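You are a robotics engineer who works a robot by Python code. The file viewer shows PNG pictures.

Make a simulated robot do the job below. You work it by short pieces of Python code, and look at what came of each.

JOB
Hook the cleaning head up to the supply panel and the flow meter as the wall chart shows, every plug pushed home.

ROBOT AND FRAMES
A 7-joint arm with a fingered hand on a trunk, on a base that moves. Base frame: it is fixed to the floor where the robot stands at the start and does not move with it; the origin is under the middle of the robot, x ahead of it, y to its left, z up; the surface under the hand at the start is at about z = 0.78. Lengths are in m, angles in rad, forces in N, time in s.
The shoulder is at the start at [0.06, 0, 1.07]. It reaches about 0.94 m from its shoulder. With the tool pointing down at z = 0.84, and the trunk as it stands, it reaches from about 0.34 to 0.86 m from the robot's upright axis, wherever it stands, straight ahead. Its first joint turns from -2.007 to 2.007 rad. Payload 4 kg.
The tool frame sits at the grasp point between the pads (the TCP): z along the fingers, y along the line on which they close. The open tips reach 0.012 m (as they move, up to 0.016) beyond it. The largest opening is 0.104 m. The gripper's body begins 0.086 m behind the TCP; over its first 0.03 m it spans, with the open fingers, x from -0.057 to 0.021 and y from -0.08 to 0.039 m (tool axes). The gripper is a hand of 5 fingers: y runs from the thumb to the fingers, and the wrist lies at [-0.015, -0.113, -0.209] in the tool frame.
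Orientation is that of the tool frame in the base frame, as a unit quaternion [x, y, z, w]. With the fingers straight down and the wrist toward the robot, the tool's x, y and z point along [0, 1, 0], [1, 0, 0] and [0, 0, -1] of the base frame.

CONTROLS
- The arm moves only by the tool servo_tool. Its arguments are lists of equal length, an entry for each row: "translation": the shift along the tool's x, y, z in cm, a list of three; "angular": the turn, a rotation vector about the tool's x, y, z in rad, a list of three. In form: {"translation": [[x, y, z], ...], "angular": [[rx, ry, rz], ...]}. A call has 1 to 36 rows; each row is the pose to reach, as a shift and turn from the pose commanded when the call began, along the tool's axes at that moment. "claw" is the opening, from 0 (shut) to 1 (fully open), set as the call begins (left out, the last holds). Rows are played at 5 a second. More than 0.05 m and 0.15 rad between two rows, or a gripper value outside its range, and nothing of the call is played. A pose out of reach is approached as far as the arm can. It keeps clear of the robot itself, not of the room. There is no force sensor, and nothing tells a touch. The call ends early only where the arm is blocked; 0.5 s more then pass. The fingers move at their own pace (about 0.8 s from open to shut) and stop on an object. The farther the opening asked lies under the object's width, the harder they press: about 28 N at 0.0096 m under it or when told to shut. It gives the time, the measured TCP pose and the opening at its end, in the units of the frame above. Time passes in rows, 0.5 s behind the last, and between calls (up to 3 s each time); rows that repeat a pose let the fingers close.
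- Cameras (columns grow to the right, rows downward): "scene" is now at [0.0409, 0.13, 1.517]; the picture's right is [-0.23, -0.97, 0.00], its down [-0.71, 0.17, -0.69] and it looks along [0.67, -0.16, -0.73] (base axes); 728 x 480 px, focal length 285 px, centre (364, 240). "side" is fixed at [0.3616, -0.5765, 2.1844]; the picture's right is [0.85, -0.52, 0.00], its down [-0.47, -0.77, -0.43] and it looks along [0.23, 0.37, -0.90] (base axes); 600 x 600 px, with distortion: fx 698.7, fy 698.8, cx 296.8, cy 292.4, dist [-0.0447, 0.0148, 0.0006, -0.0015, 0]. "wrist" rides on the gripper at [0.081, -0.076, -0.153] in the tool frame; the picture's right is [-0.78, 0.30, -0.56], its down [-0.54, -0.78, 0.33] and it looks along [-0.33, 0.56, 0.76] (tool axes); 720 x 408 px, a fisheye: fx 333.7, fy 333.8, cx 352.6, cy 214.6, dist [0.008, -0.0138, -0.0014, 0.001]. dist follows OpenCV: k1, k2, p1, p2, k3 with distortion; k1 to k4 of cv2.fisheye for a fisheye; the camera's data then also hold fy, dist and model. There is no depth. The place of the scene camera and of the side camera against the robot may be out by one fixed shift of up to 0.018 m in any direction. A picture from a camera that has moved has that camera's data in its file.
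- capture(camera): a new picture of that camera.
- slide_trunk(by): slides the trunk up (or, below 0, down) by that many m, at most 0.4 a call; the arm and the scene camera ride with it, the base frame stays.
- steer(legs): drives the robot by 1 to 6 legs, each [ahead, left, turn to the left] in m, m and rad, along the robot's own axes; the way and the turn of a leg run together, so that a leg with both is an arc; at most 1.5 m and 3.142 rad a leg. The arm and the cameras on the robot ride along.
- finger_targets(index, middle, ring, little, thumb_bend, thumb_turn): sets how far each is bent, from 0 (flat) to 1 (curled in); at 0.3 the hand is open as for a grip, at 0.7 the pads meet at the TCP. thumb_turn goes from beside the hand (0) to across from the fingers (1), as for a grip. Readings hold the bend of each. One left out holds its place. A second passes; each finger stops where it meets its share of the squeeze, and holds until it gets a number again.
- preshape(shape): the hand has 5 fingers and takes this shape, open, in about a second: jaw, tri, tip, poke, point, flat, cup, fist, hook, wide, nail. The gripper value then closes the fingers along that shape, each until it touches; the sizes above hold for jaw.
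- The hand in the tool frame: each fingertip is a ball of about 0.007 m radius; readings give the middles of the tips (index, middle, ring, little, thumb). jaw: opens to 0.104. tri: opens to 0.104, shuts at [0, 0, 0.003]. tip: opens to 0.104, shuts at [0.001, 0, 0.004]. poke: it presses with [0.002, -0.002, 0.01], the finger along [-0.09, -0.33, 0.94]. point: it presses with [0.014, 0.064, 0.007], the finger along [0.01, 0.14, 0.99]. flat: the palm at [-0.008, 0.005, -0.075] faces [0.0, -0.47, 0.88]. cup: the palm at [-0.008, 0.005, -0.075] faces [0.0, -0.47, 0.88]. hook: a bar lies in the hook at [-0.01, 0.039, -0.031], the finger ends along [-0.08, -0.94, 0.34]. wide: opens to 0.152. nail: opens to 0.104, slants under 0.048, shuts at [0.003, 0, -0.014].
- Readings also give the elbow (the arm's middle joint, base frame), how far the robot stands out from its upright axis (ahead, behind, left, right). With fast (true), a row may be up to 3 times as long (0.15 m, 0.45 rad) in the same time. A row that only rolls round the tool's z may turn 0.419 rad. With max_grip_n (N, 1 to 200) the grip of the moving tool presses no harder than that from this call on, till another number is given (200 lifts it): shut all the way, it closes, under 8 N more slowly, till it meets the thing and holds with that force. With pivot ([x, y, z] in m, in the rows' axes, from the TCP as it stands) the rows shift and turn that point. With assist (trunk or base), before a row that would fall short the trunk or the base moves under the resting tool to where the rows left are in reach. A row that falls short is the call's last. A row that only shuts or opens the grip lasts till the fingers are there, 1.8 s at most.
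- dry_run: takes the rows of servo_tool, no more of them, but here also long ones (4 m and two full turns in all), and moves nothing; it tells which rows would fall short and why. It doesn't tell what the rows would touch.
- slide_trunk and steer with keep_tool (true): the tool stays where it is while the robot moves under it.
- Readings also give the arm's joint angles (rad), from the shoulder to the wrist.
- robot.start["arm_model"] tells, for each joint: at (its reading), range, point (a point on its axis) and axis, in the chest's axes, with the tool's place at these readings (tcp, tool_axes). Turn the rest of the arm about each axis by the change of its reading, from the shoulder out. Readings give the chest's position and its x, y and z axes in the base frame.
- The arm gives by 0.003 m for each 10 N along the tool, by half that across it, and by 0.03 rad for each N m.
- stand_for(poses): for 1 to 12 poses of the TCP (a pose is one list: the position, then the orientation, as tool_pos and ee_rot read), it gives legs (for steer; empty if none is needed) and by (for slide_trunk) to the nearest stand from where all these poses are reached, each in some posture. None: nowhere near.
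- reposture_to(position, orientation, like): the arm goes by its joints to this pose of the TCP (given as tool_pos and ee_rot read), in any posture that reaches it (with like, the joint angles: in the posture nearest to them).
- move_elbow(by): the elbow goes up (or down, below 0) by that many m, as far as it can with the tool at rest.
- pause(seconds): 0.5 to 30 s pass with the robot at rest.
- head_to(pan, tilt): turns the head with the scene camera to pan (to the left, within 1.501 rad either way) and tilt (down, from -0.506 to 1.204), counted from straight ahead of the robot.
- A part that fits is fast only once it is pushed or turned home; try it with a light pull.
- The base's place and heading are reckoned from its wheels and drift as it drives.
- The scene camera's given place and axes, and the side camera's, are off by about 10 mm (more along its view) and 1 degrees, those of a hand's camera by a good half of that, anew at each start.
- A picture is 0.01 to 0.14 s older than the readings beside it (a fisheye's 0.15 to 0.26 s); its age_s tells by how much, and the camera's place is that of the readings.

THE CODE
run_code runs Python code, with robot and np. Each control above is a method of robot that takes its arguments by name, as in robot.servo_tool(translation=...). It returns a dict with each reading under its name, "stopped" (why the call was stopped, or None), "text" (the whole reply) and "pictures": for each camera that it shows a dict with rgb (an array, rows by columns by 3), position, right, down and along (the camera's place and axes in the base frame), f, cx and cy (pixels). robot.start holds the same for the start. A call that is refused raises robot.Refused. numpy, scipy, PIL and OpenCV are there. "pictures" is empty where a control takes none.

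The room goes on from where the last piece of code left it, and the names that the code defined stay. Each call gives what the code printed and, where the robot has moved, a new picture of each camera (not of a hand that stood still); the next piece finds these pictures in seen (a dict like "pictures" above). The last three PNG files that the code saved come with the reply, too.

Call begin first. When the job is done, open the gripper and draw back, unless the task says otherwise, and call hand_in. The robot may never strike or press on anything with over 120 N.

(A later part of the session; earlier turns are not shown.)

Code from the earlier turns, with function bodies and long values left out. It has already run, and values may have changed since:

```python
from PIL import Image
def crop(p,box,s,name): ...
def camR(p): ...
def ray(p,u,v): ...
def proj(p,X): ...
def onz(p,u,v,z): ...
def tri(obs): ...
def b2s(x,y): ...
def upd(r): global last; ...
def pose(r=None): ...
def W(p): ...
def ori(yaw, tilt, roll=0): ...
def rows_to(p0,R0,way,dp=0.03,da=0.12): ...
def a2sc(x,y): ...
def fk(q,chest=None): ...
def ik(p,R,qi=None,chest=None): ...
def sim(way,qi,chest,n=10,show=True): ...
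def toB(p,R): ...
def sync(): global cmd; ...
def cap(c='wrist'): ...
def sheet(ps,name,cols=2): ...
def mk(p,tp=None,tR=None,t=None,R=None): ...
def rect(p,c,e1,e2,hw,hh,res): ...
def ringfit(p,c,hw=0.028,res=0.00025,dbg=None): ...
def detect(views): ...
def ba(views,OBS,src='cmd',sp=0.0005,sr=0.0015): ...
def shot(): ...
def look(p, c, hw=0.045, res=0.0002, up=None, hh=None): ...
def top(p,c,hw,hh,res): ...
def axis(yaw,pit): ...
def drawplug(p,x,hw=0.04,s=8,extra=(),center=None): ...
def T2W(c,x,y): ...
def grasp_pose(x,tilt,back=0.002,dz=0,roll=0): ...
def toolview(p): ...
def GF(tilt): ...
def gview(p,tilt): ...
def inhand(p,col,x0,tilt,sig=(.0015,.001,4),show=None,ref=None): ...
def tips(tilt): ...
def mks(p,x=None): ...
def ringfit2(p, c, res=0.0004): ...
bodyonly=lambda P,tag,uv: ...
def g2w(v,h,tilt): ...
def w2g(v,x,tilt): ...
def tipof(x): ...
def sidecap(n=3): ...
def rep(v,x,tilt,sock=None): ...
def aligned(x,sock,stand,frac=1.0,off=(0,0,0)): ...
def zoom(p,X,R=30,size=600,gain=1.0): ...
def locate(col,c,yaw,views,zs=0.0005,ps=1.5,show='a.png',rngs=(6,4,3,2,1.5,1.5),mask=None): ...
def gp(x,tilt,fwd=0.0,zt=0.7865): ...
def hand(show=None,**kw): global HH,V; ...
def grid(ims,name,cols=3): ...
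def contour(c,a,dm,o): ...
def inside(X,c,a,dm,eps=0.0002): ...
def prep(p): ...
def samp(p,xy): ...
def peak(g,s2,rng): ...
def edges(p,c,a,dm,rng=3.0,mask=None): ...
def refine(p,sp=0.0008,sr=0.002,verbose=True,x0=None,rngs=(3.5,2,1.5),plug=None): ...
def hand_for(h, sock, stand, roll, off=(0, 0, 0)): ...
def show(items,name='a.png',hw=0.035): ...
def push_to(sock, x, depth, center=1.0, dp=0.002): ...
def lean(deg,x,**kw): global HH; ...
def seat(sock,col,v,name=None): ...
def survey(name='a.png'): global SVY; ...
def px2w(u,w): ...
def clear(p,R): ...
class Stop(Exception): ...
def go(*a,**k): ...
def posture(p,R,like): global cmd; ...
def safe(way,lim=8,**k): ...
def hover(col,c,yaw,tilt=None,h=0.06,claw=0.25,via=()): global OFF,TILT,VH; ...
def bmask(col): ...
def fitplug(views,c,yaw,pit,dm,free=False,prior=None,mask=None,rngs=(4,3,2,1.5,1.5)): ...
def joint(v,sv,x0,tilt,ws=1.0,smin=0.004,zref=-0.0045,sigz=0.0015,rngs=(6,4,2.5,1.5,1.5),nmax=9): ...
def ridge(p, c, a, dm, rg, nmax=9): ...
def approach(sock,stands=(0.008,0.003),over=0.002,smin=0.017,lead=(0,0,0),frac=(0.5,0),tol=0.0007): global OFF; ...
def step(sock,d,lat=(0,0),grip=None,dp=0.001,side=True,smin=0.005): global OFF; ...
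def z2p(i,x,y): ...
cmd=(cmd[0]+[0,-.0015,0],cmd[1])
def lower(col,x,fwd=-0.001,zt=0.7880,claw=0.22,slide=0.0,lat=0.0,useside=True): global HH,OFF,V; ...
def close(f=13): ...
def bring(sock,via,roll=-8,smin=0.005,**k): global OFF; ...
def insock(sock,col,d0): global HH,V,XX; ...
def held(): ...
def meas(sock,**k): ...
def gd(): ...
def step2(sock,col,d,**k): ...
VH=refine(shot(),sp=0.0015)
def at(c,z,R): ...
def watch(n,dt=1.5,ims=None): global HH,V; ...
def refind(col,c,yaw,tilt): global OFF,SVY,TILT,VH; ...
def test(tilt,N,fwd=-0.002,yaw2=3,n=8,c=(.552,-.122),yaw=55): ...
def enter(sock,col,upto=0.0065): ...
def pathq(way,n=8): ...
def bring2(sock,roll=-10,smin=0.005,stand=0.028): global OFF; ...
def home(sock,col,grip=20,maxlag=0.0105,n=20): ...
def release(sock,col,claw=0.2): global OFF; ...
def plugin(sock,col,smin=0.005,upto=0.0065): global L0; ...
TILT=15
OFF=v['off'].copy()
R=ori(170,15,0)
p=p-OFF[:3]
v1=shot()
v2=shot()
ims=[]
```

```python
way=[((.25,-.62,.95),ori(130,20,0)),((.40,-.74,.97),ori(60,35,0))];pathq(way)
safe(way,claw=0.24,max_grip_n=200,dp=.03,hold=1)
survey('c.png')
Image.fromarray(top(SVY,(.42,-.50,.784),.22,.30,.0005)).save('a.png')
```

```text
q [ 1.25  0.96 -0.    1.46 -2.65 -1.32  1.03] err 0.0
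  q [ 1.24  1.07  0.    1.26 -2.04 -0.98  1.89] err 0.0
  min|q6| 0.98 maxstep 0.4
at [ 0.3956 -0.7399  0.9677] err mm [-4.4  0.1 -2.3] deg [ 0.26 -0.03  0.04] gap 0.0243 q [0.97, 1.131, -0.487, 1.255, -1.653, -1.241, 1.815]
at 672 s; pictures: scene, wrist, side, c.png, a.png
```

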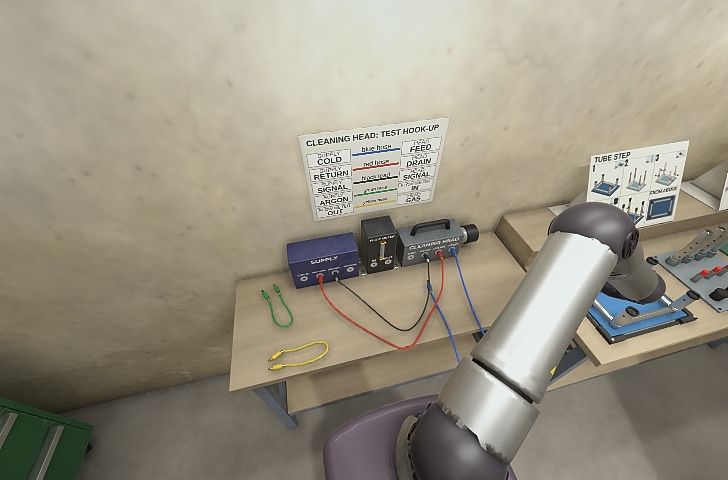

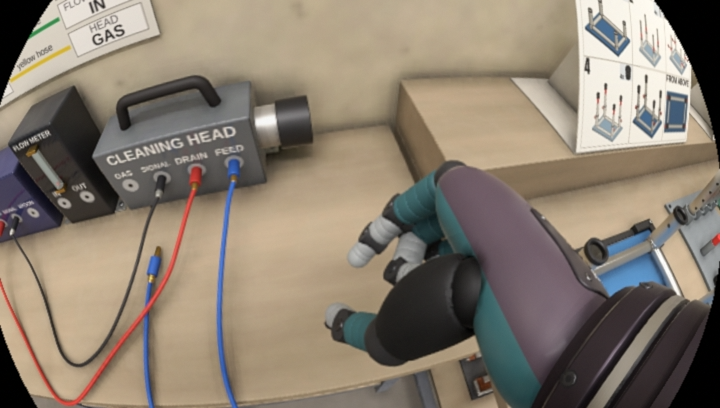

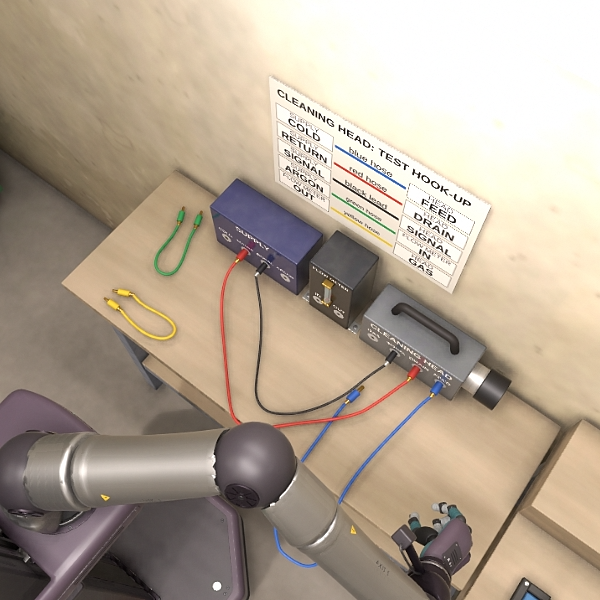

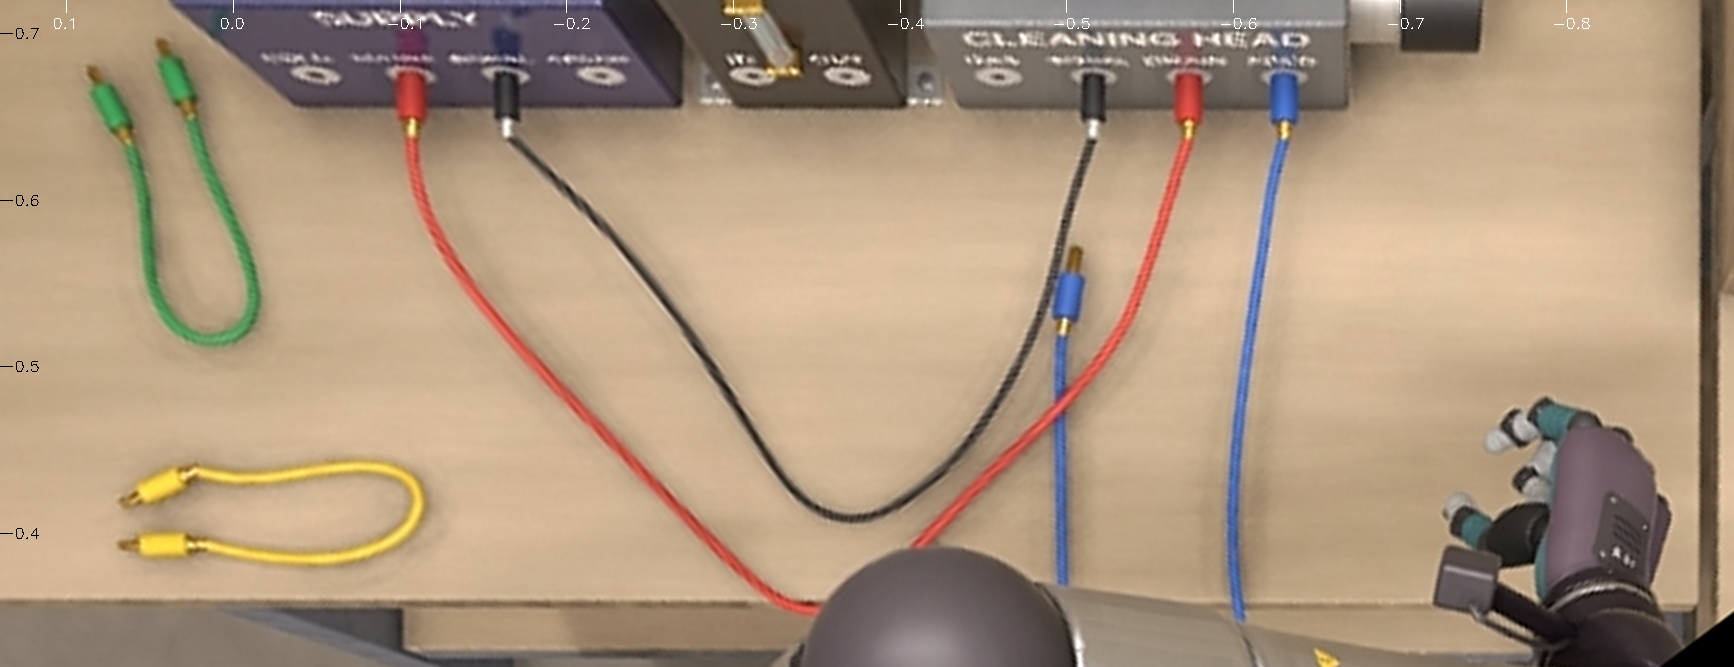

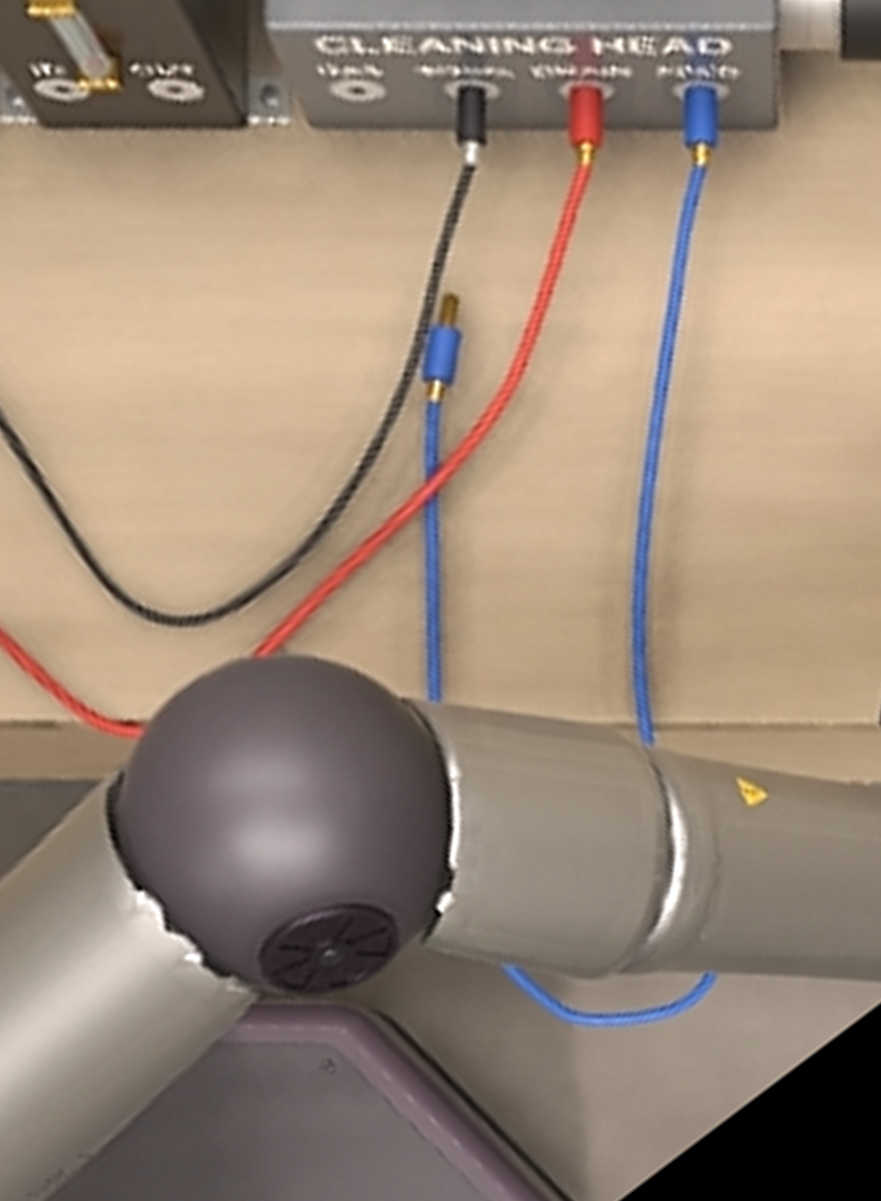

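```python
way=[((.44,-.62,.93),ori(20,38,0))];p,R=gp(np.r_[.543,-.502,0,-8],38);pathq(way+[(p+[-.025,0,.06],R)])
x=hover('blue',(.543,-.502),-8,tilt=38,via=way,claw=0.10,h=0.07)
def ridgeL(v,n,l0,col,z):
    im=top(v,(n,l0,z),.025,.002,.0002).astype(float).mean(0)
    s={'black':-im.sum(1),'red':im[:,0]-im[:,1]*1.3}[col];s=np.convolve(s,np.ones(15)/15,'same');s[:10]=s[-10:]=-1e9
    return l0+(len(s)/2-np.argmax(s))*.0002
Image.fromarray(np.hstack([top(VH,(.53,-.51,.80),.06,.08,.0002),top(SVY,(.53,-.51,.80),.06,.08,.0002)])).save('b.png')
print(VH['position'],SVY['position'])
```

```text
q [ 0.94  0.89 -0.01  1.99 -0.55 -0.66  1.1 ] err 0.0
  q [ 0.3   1.12  0.01  1.92  0.78 -0.82  0.82] err 0.0
  min|q6| 0.63 maxstep 0.41
clear [150. 101. 134. 111. 111. 187.  90.  82.] [108.  31.  64.  41.  41. 117.  20.  12.]
at [ 0.5133 -0.4968  0.8598] err mm [-2.7  1.9  0.5] deg [ 0.14  0.04 -0.28] gap 0.0117 q [-0.051, 1.152, -0.368, 1.946, 0.73, -0.593, 1.18]
refine ['GAS', 'HSIG', 'DRAIN', 'FEED'] [-1.9  0.4 -0.3  3.1  0.3 -3.5] med 0.13
plug [ 0.5412 -0.5012  0.7884 -9.4676 -0.3424] res 0.16 118
[ 0.4939 -0.42    1.0338] [ 0.122  -0.6778  2.179 ]
at 676 s; pictures: scene, wrist, side, a.png, b.png
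```

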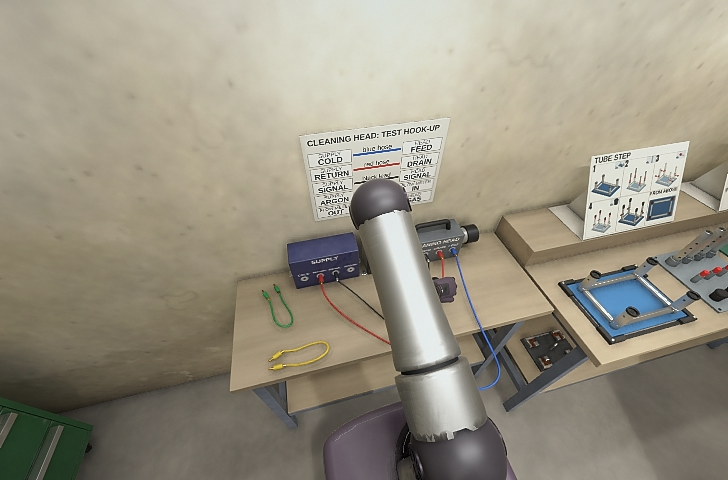

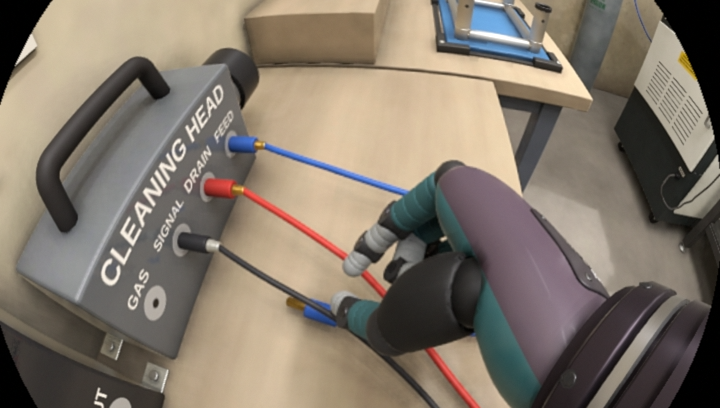

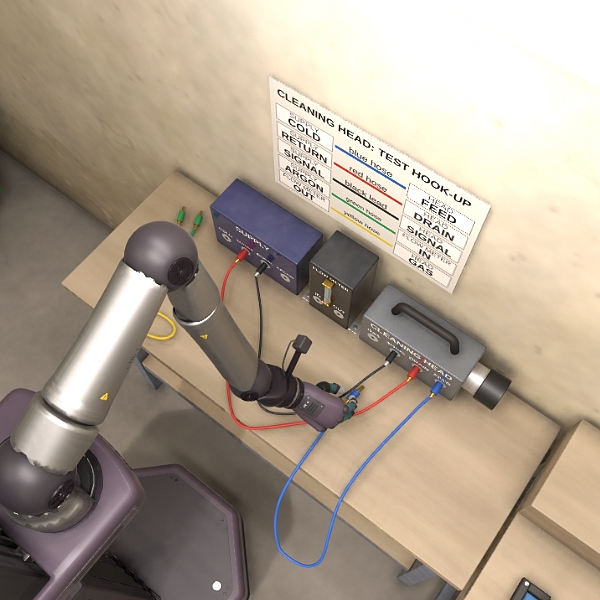

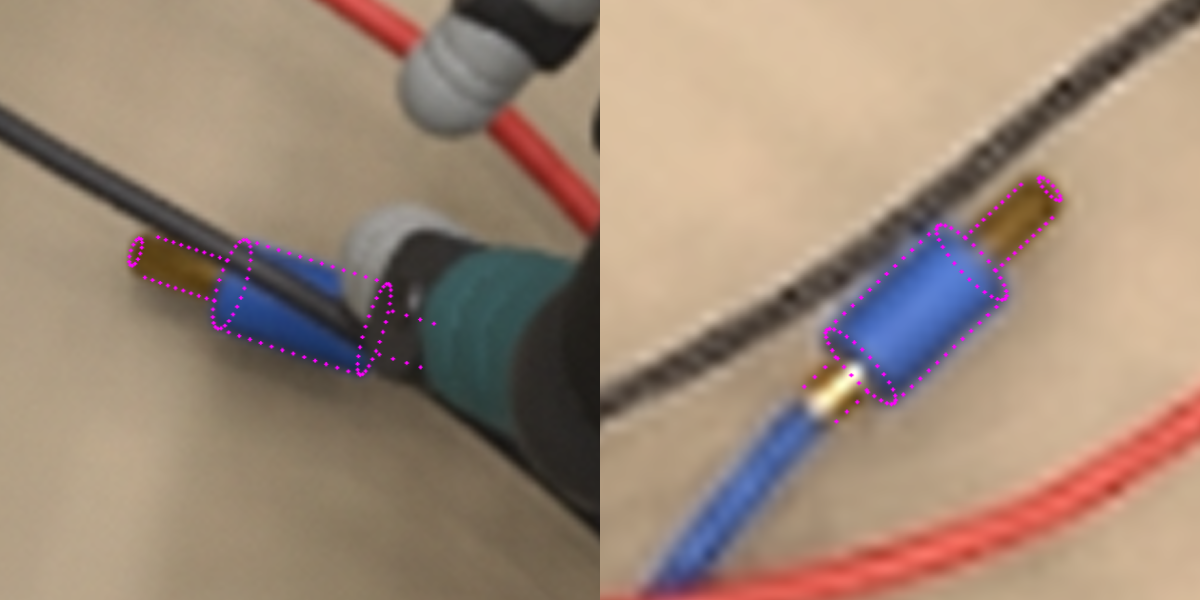

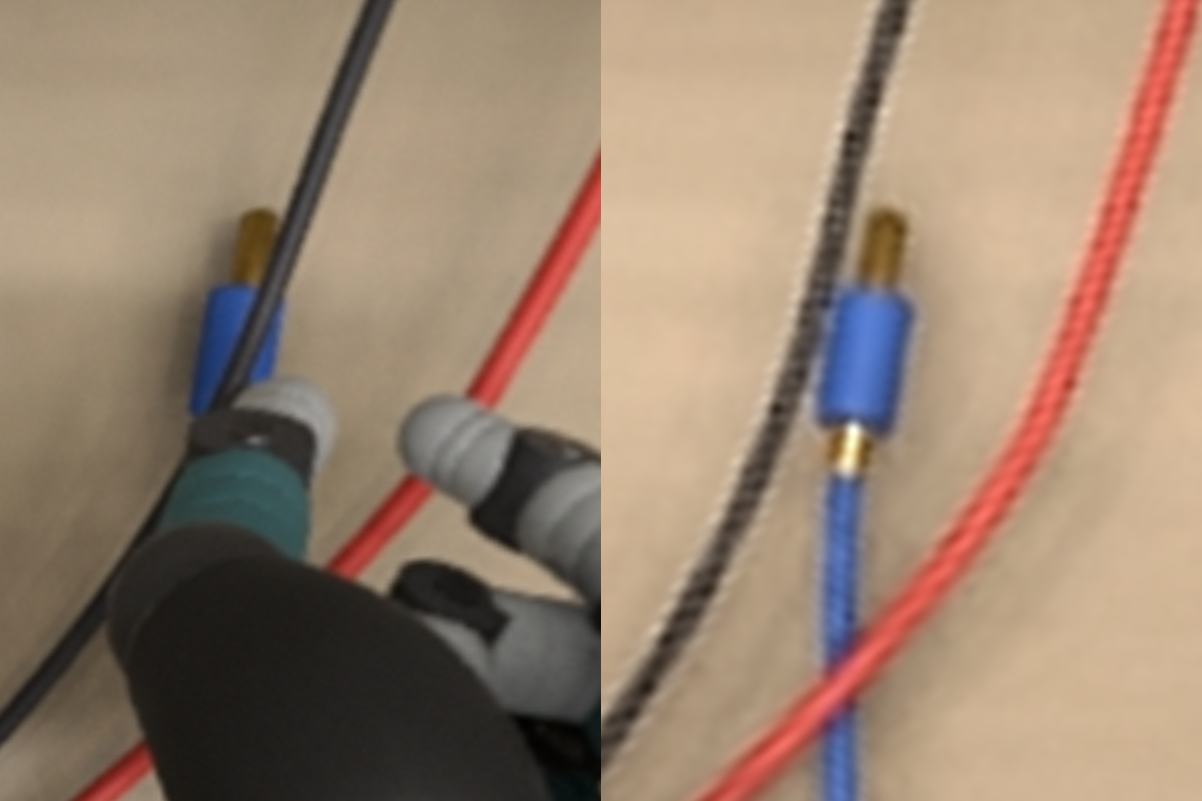

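```python
p,R=gp(x,38,-0.002,0.7872);p=p-OFF[:3];a=axis(x[3],0);sd_=np.array([-a[1],a[0],0])
go([(p-sd_*.018+[0,0,.05],R),(p-sd_*.018+[0,0,.019],R)],claw=0.04,dp=.008,hold=0)
go((p-sd_*.002+[0,0,.018],R),dp=.005,hold=0)
go((p+[0,0,.016],R),claw=0.21,dp=.005,hold=2);tips(38)
va=refine(shot(),sp=.001);OFF=va['off'].copy()
x=locate('blue',x,x[3],[va],zs=.0002,ps=2,rngs=(4,3,2,1.5,1.5),mask=bmask('blue'))
Image.fromarray(np.hstack([zoom(va,va['ep'],110,700),zoom(sidecap(),va['ep'],40,700)])).save('b.png')
```

```text
at [ 0.5328 -0.5196  0.8088] err mm [-3.2 -0.5 -0.5] deg [ 0.13  0.08 -0.16] gap 0.0031 q [-0.005, 1.307, -0.36, 1.772, 0.777, -0.571, 1.164]
at [ 0.535  -0.5031  0.8076] err mm [-3.6  0.3 -0.7] deg [ 0.27  0.04 -0.23] gap 0.0031 q [-0.045, 1.307, -0.354, 1.778, 0.833, -0.571, 1.143]
at [ 0.5366 -0.5024  0.8061] err mm [-2.3 -1.  -0.2] deg [ 0.27  0.04 -0.23] gap 0.0202 q [-0.049, 1.314, -0.354, 1.772, 0.841, -0.569, 1.141]
tips [[2.8, -18.1, -3.5], [2.5, 17.6, -1.7]] gap 0.0202 [0.61, 0.93, 0.95, 0.96, 0.62, 1.0]
refine ['GAS', 'HSIG', 'DRAIN', 'FEED'] [-2.  -0.5 -0.4  4.2  0.9 -3.3] med 0.13
plug [ 0.5412 -0.5011  0.7881 -9.4657  0.4451] res 0.12 53
at 682 s; pictures: scene, wrist, side, a.png, b.png
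```

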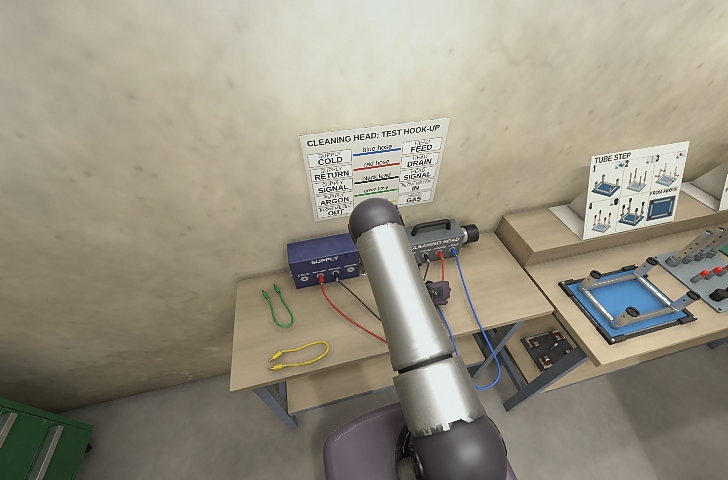

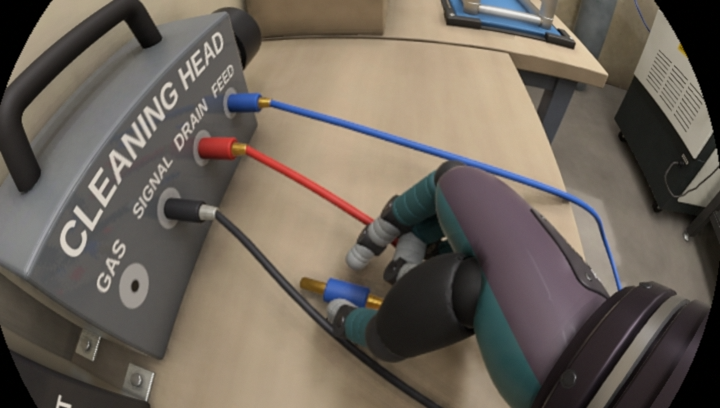

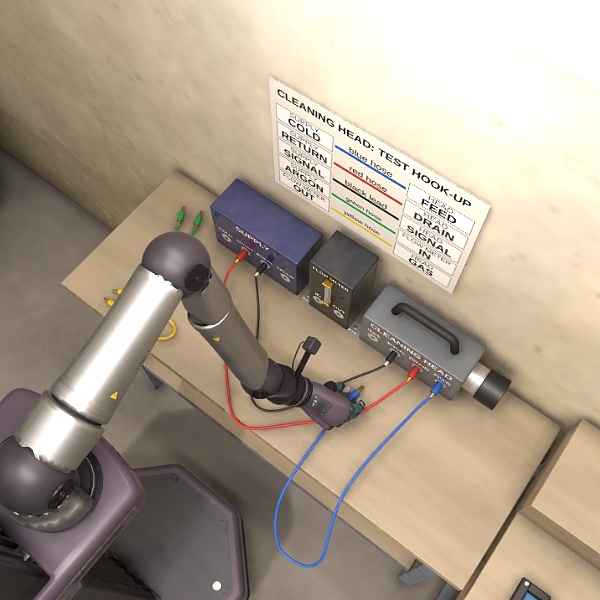

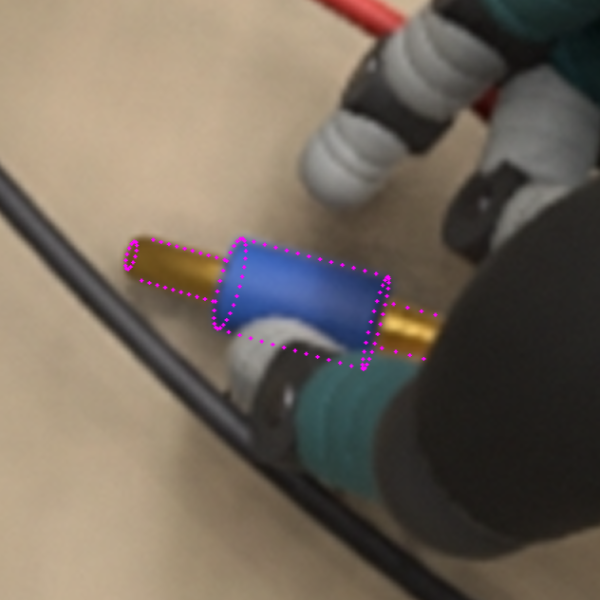

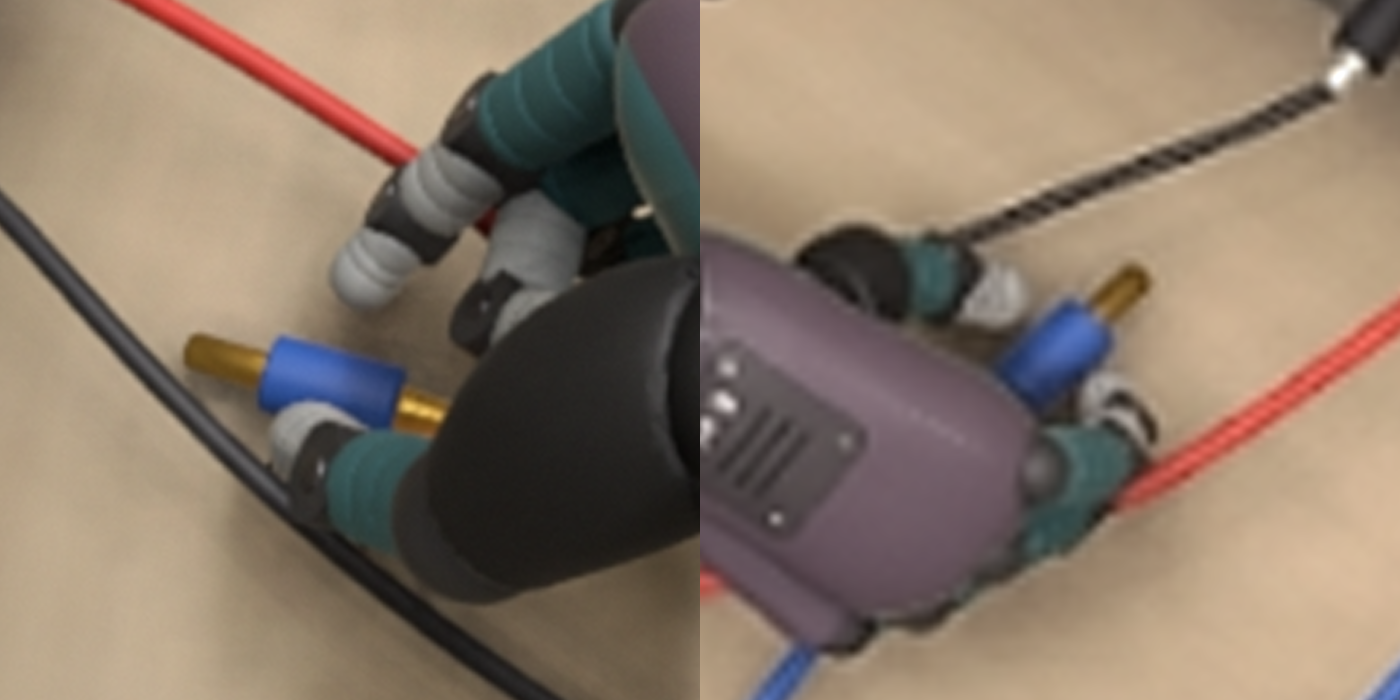

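```python
p,R=gp(x,38,-0.0025,0.7872);p=p-OFF[:3]
go([(p+[0,0,.006],R),(p,R)],dp=.004,hold=1)
V=refine(shot(),sp=0.001);x2=locate('blue',x,x[3],[V],zs=.0003,ps=1,rngs=(5,3,2,1.5),mask=bmask('blue'));HH=w2g(V,x2,TILT);print((HH[:3]*1000).round(1),HH[3:5].round(1),V['ep'])
ims=[];sm=[]
if abs(HH[1])<.003 and -.0048<HH[2]:
    close(8);print(gd())
    for w in [[(cmd[0]+[0,-.004,.03],None),((.53,-.49,.86),ori(0,38))],[((.50,-.34,.86),ori(35,38))]]:
        safe(w,dp=.02,hold=0);watch(1,ims=ims);sm.append(top(sidecap(),(.44,-.42,.784),.30,.24,.0007))
        if not held(): break
    Image.fromarray(np.hstack(ims)).save('a.png');Image.fromarray(np.hstack(sm)).save('b.png')
```

```text
at [ 0.5364 -0.5004  0.7914] err mm [-2.1 -0.1  1. ] deg [ 0.1  -0.03 -0.16] gap 0.0204 q [-0.045, 1.353, -0.342, 1.745, 0.846, -0.585, 1.148]
refine ['GAS', 'HSIG', 'DRAIN', 'FEED'] [-2.2 -0.1  1.7  3.   0.2 -2.7] med 0.13
plug [ 0.5421 -0.5008  0.788  -9.3306  0.3362] res 0.18 64
[ 5.7  0.5 -4.1] [0.3 0.4] [ 0.5364 -0.5004  0.7921]
tips [[4.1, -12.0, -3.1], [1.4, 15.8, -2.3]] gap 0.0077 [0.65, 0.99, 1.0, 1.0, 0.67, 1.0]
27.9
at [ 0.5269 -0.4892  0.8595] err mm [-3.1  0.8 -0.5] deg [-0.18  0.17 -0.18] gap 0.0076 q [0.005, 1.147, -0.339, 1.944, 0.531, -0.648, 1.206]
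688.9 gd 26.3 c [ 5.2  2.3 -3. ] [ 3.4 -0. ] z@y0 -8.3 tips [[4.1, -12.0, -3.1], [1.4, 14.2, -2.9]]
at [ 0.498  -0.3397  0.8593] err mm [-2.   0.3 -0.7] deg [ 0.17  0.22 -0.49] gap 0.0076 q [-0.031, 1.122, -0.244, 2.176, 0.01, -1.012, 1.204]
691.8 gd 26.3 c [ 5.1  2.2 -3.1] [3.9 0.1] z@y0 -8.3 tips [[4.1, -12.0, -3.1], [1.4, 14.2, -2.9]]
at 692 s; pictures: scene, wrist, side, a.png, b.png
```

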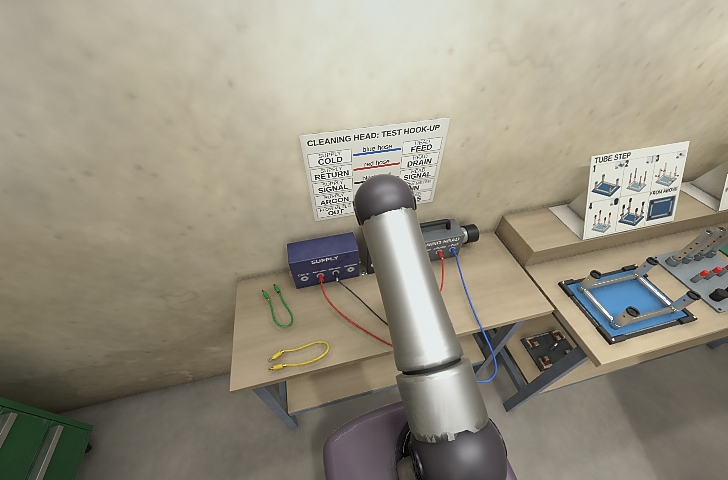

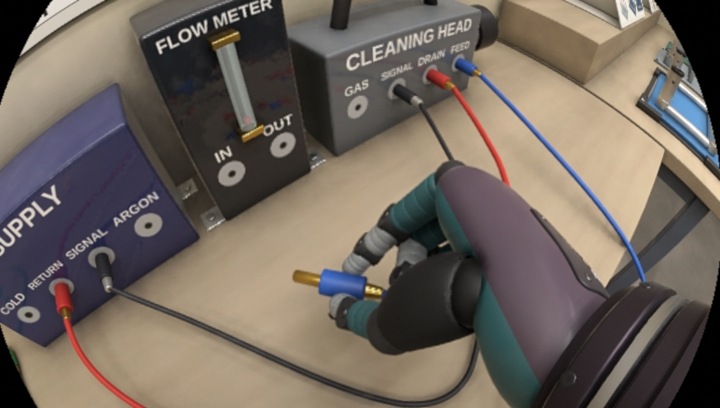

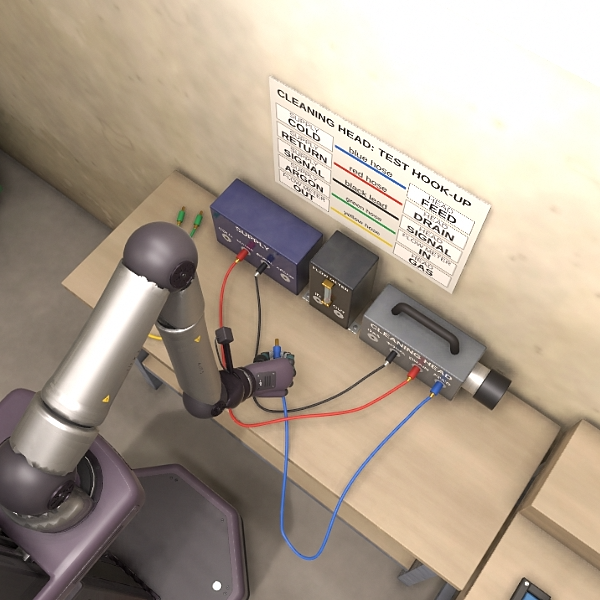

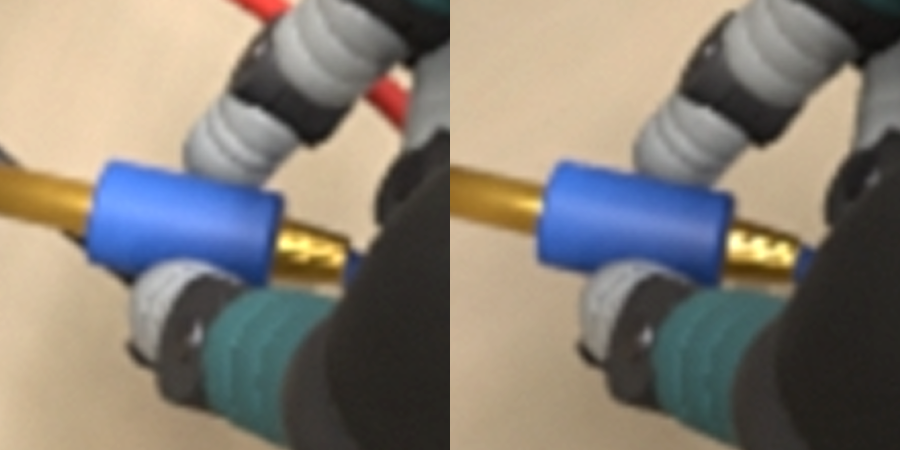

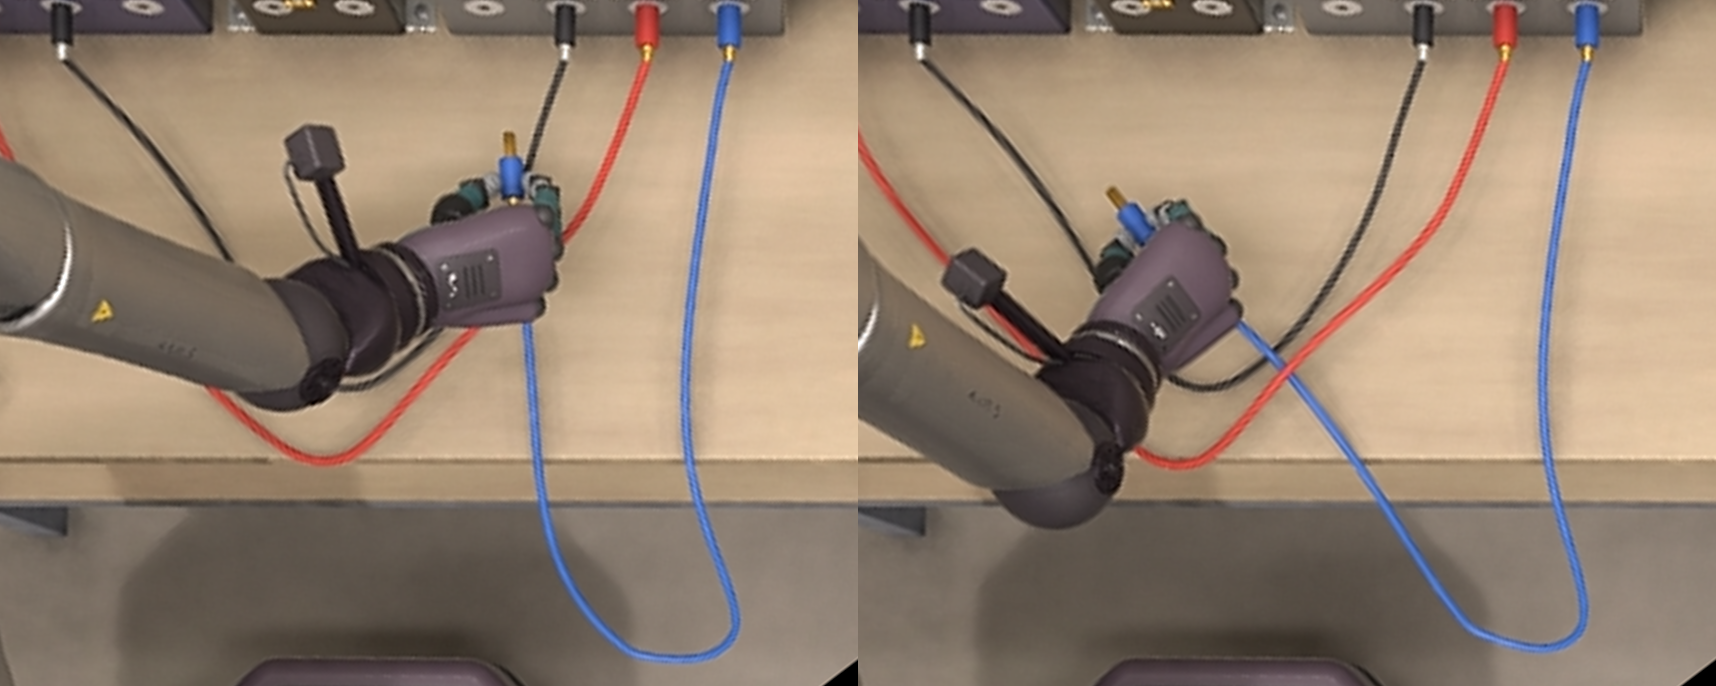

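```python
way=[((.46,-.16,.86),ori(62,38)),((.53,-.05,.865),ori(52,38))]
pathq(way+[((.575,-.068,.848),ori(-3,38,-10)),hand_for(HH,'COLD',-.018,-10)])
ims=[];safe(way,dp=.025,hold=0);OFF=np.zeros(6);watch(1,ims=ims)
Image.fromarray(top(sidecap(),(.44,-.32,.784),.40,.24,.0006)).save('b.png')
if held():
    safe(((.572,-.068,.848),ori(-3,38,-10)),dp=.025,da=.14,hold=0);watch(1)
    x=bring2('COLD',roll=-10)
```

```text
q [-0.14  1.12  0.01  2.25 -0.05 -1.12  0.89] err 0.0
  q [-0.54  1.08  0.    1.97  0.55 -0.81  0.85] err 0.0
  q [-0.73  1.33  0.01  1.3   1.99 -1.19  0.24] err 0.0
  q [-0.66  1.44 -0.    1.05  1.99 -1.21  0.09] err 0.0
  min|q6| 0.81 maxstep 0.22
at [ 0.5282 -0.0497  0.8651] err mm [-1.8  0.3  0.1] deg [-0.12  0.23  0.05] gap 0.0076 q [-0.555, 1.072, -0.024, 1.979, 0.536, -0.798, 0.878]
695.7 gd 26.3 c [ 5.   2.1 -3.2] [4.1 0.6] z@y0 -8.3 tips [[4.1, -12.0, -3.1], [1.4, 14.2, -2.9]]
at [ 0.572  -0.0686  0.8477] err mm [-0.  -0.6 -0.3] deg [-0.24  0.06 -0.07] gap 0.0058 q [-0.696, 1.321, 0.065, 1.319, 1.93, -1.22, 0.265]
698.3 gd 26.3 c [ 5.5  2.  -3.3] [6.9 2.5] z@y0 -8.0 tips [[4.1, -12.0, -3.1], [1.4, 14.2, -2.9]]
at [ 0.591  -0.0715  0.84  ] err mm [-1.4  0.6  1. ] deg [ 0.02  0.18 -0.19] gap 0.0058 q [-0.653, 1.384, 0.086, 1.171, 1.988, -1.279, 0.176]
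tips [[4.1, -12.0, -3.1], [1.4, 14.2, -2.9]] gap 0.0058 [0.64, 0.98, 1.0, 1.0, 0.67, 1.0]
refine ['COLD', 'RETURN', 'SSIG', 'ARGON', 'IN'] [-1.4  0.4  0.4 -0.5 -0.4 -3. ] med 0.22
wrist:c(grip) [ 5.6  1.9 -3.5] yaw,pit(grip) [7.  2.6] | W yaw,pit [-0.3  0. ] tip-sock [-29.4   0.3   0.2]
both: c(grip) [ 6.1  1.1 -5.2] yaw,pit(grip) [6.7 1.3] | W yaw,pit [-0.9 -1.2] tip-sock [-29.   -1.1  -2. ]
refine ['COLD', 'RETURN', 'SSIG', 'ARGON', 'IN'] [-2.3 -0.   0.5  1.5  0.1 -6.7] med 0.14
wrist:c(grip) [ 5.8  2.3 -3.3] yaw,pit(grip) [3.8 1.6] | W yaw,pit [-3.2  0.8] tip-sock [-15.   -0.3   2.2]
both: c(grip) [ 6.2  1.7 -4.5] yaw,pit(grip) [4.  1.6] | W yaw,pit [-3.   0.7] tip-sock [-14.7  -1.    1.1]
700.1 26.4
at 700 s; pictures: scene, wrist, side, b.png, a.png
```

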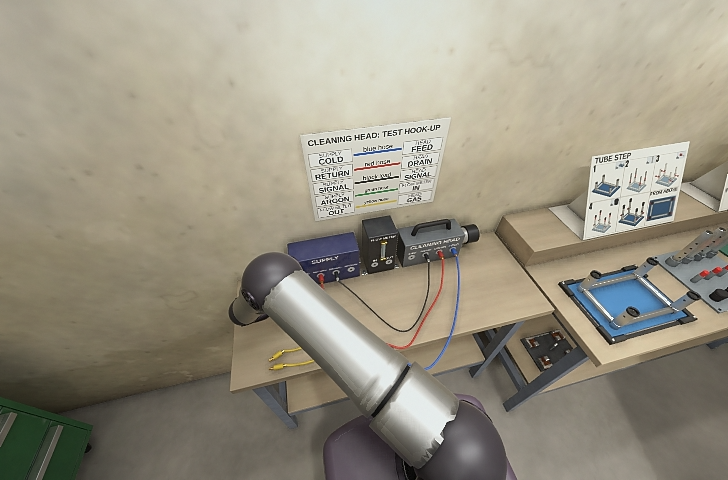

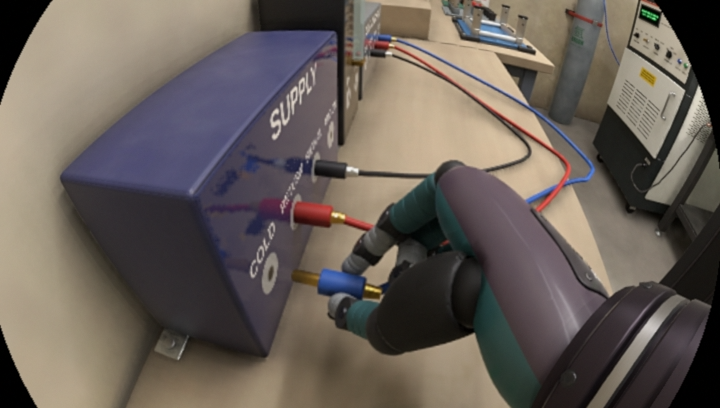

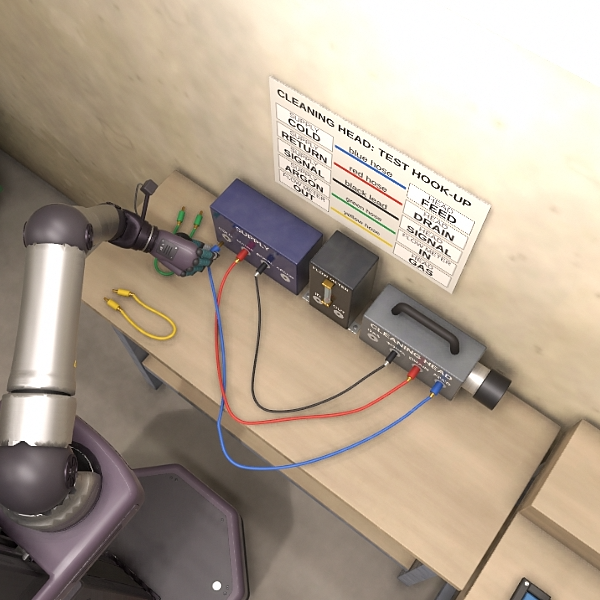

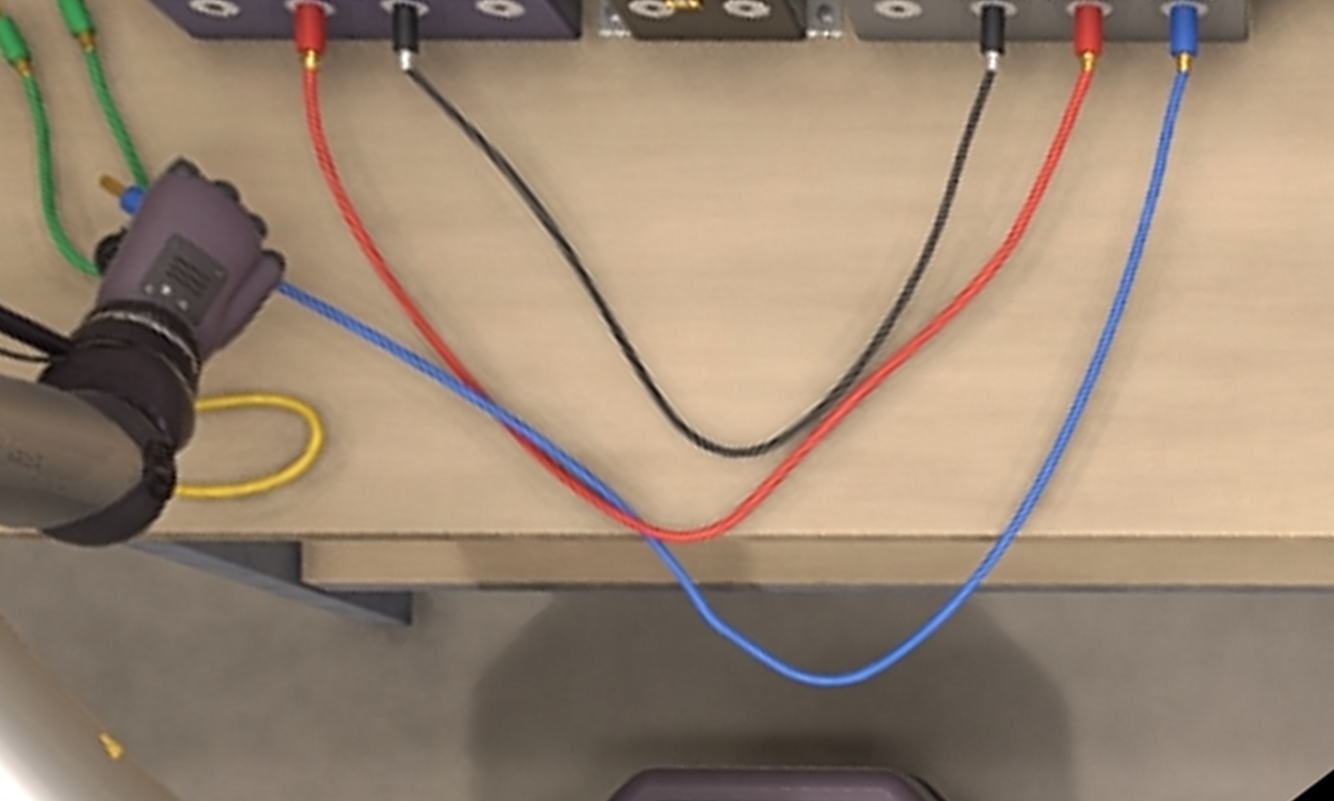

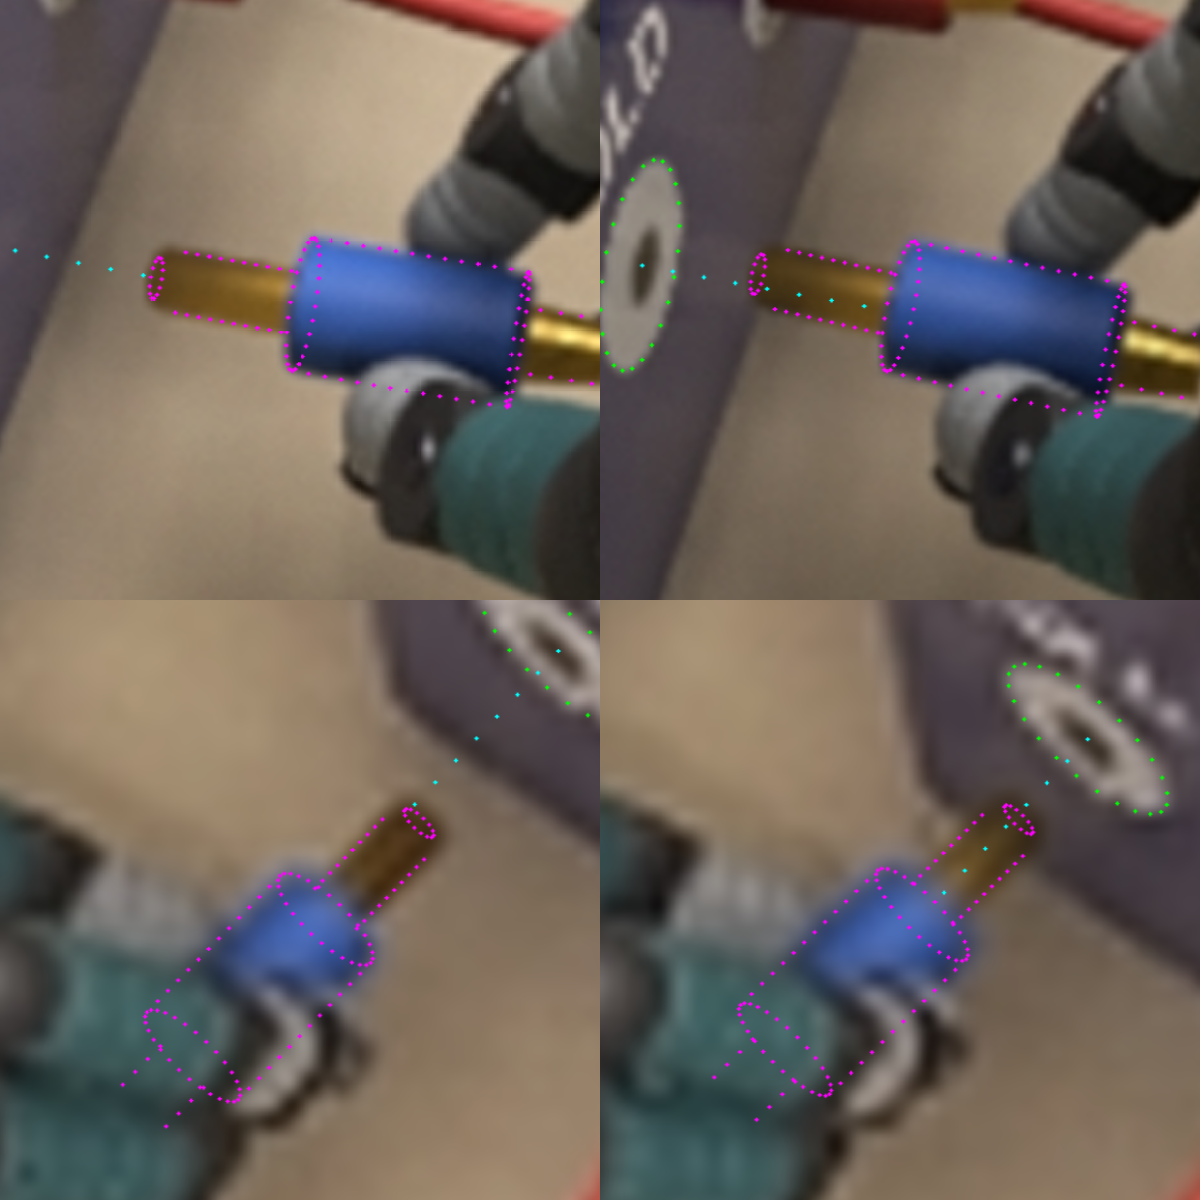

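```python
ok=plugin('COLD','blue',upto=0.0047)
```

```text
refine ['COLD', 'RETURN', 'SSIG', 'ARGON', 'IN', 'OUT'] [-2.7  0.2  1.   2.3 -0.4 -8.1] med 0.25
wrist:c(grip) [ 5.7  2.4 -3. ] yaw,pit(grip) [3.5 1.5] | W yaw,pit [-2.2  0.4] tip-sock [-4.8  0.8  1.6]
both: c(grip) [ 6.1  1.8 -4.5] yaw,pit(grip) [3.8 1.9] | W yaw,pit [-1.9  0.7] tip-sock [-4.5  0.   0.4]
at [ 0.6243 -0.0714  0.84  ] err mm [-0.3 -0.2  1.2] deg [-0.09  0.05 -0.29] gap 0.0082 q [-0.63, 1.419, 0.075, 1.08, 1.957, -1.264, 0.119]
tips [[3.3, -11.4, -2.6], [1.8, 14.9, -1.6]] gap 0.0082 [0.66, 0.98, 0.99, 1.0, 0.66, 1.0]
refine ['COLD', 'RETURN', 'SSIG', 'ARGON', 'IN', 'OUT'] [-2.2  0.3  1.3  1.1 -1.3 -5.6] med 0.24
wrist:c(grip) [ 6.1  1.7 -4.5] yaw,pit(grip) [ 2.7 -0.9] | W yaw,pit [-3.3 -1.8] tip-sock [ 2.4 -0.7 -0.9]
both: c(grip) [ 6.   1.8 -4.3] yaw,pit(grip) [3.4 0.4] | W yaw,pit [-2.4 -0.7] tip-sock [ 2.4 -0.1 -0.2]
clock 702.0
[ 2.4002 -0.135  -0.1687] 26.4
depth 3.7 c-axis [ 1.5 -0.2] ang [-3.3  0.6] lag [-1.9  0.9  0.5] grip c [ 5.5  1.9 -3.9] tips [[3.3, -11.4, -2.6], [1.8, 14.9, -1.6]]
depth 4.9 c-axis [ 0.2 -0.2] ang [-0.5  0.4] lag [-2.3  0.2  1.1] grip c [ 4.6  1.9 -4.6] tips [[3.3, -11.4, -2.6], [1.7, 13.8, -3.0]]
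True 25.3 703.6
depth 5.5 c-axis [-0.3  0.4] ang [ 0.3 -0.7] lag [-3.2  0.6  2.1] grip c [ 4.2  1.2 -5. ] tips [[3.3, -11.4, -2.6], [1.6, 12.0, -2.3]]
depth 6.7 c-axis [-0.3 -0.2] ang [0.5 0.5] lag [-3.9  0.5  1.8] grip c [ 4.2  1.1 -4.7] tips [[3.3, -11.4, -2.6], [1.6, 12.0, -2.3]]
depth 9.5 c-axis [0.6 0.3] ang [-2.1 -0.4] lag [-3.6  1.   2.4] grip c [ 4.6  1.3 -4.7] tips [[3.3, -11.4, -2.6], [0.3, 13.0, -3.0]]
depth 10.1 c-axis [ 0.4 -0.3] ang [-1.3  0.8] lag [-4.7  1.3  2.5] grip c [ 4.4  0.8 -5.2] tips [[3.3, -11.4, -2.6], [0.8, 12.5, -2.6]]
depth 10.0 c-axis [0.8 0.3] ang [-2.6 -0.6] lag [-6.3  1.7  3.3] grip c [ 3.8  0.9 -4.9] tips [[3.3, -11.4, -2.6], [0.8, 12.5, -2.6]]
depth 10.3 c-axis [ 0.6 -0. ] ang [-1.9  0. ] lag [-7.8  1.8  3.4] grip c [ 3.6  0.6 -5. ] tips [[3.9, -11.4, -3.2], [0.8, 12.5, -2.6]]
depth 10.4 c-axis [0.5 0. ] ang [-1.5 -0. ] lag [-9.4  2.   3.9] grip c [ 3.4  0.2 -5.1] tips [[3.9, -11.4, -3.2], [-0.6, 12.5, -3.8]]
depth 10.6 c-axis [ 0.5 -0.1] ang [-1.4  0.2] lag [-9.8  1.9  4.6] grip c [ 2.   0.2 -5.4] tips [[3.9, -11.4, -3.2], [-0.6, 12.5, -3.8]]
depth 10.7 c-axis [ 0.3 -0.2] ang [-0.9  0.5] lag [-10.5   2.    5.2] grip c [ 0.9 -0.1 -5.7] tips [[3.9, -11.4, -3.2], [-3.3, 10.4, -4.2]]
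depth 10.7 c-axis [0.4 0.2] ang [-1.5 -0.4] lag [-11.7   2.3   6.3] grip c [ 0.  -0.3 -5.8] tips [[3.3, -12.3, -3.9], [-3.3, 10.4, -4.2]]
depth 10.6 c-axis [0.9 0.6] ang [-2.6 -1.4] lag [-12.5   2.4   6.8] grip c [-1.3 -0.3 -5.3] tips [[3.3, -12.3, -3.9], [-3.9, 11.0, -5.7]]
depth 10.6 c-axis [0.9 0.4] ang [-2.3 -1.2] lag [-12.7   3.1   7.5] grip c [-3.  -1.  -5.8] tips [[3.3, -12.3, -3.9], [-4.1, 10.2, -6.4]]
depth 10.8 c-axis [0.7 0.2] ang [-1.7 -0.8] lag [-13.7   2.9   7.7] grip c [-3.8 -1.2 -5.6] tips [[3.0, -12.6, -3.5], [-4.6, 10.4, -6.0]]
lag limit
False 24.3
at 716 s; pictures: scene, wrist, side, a.png, b.png
```

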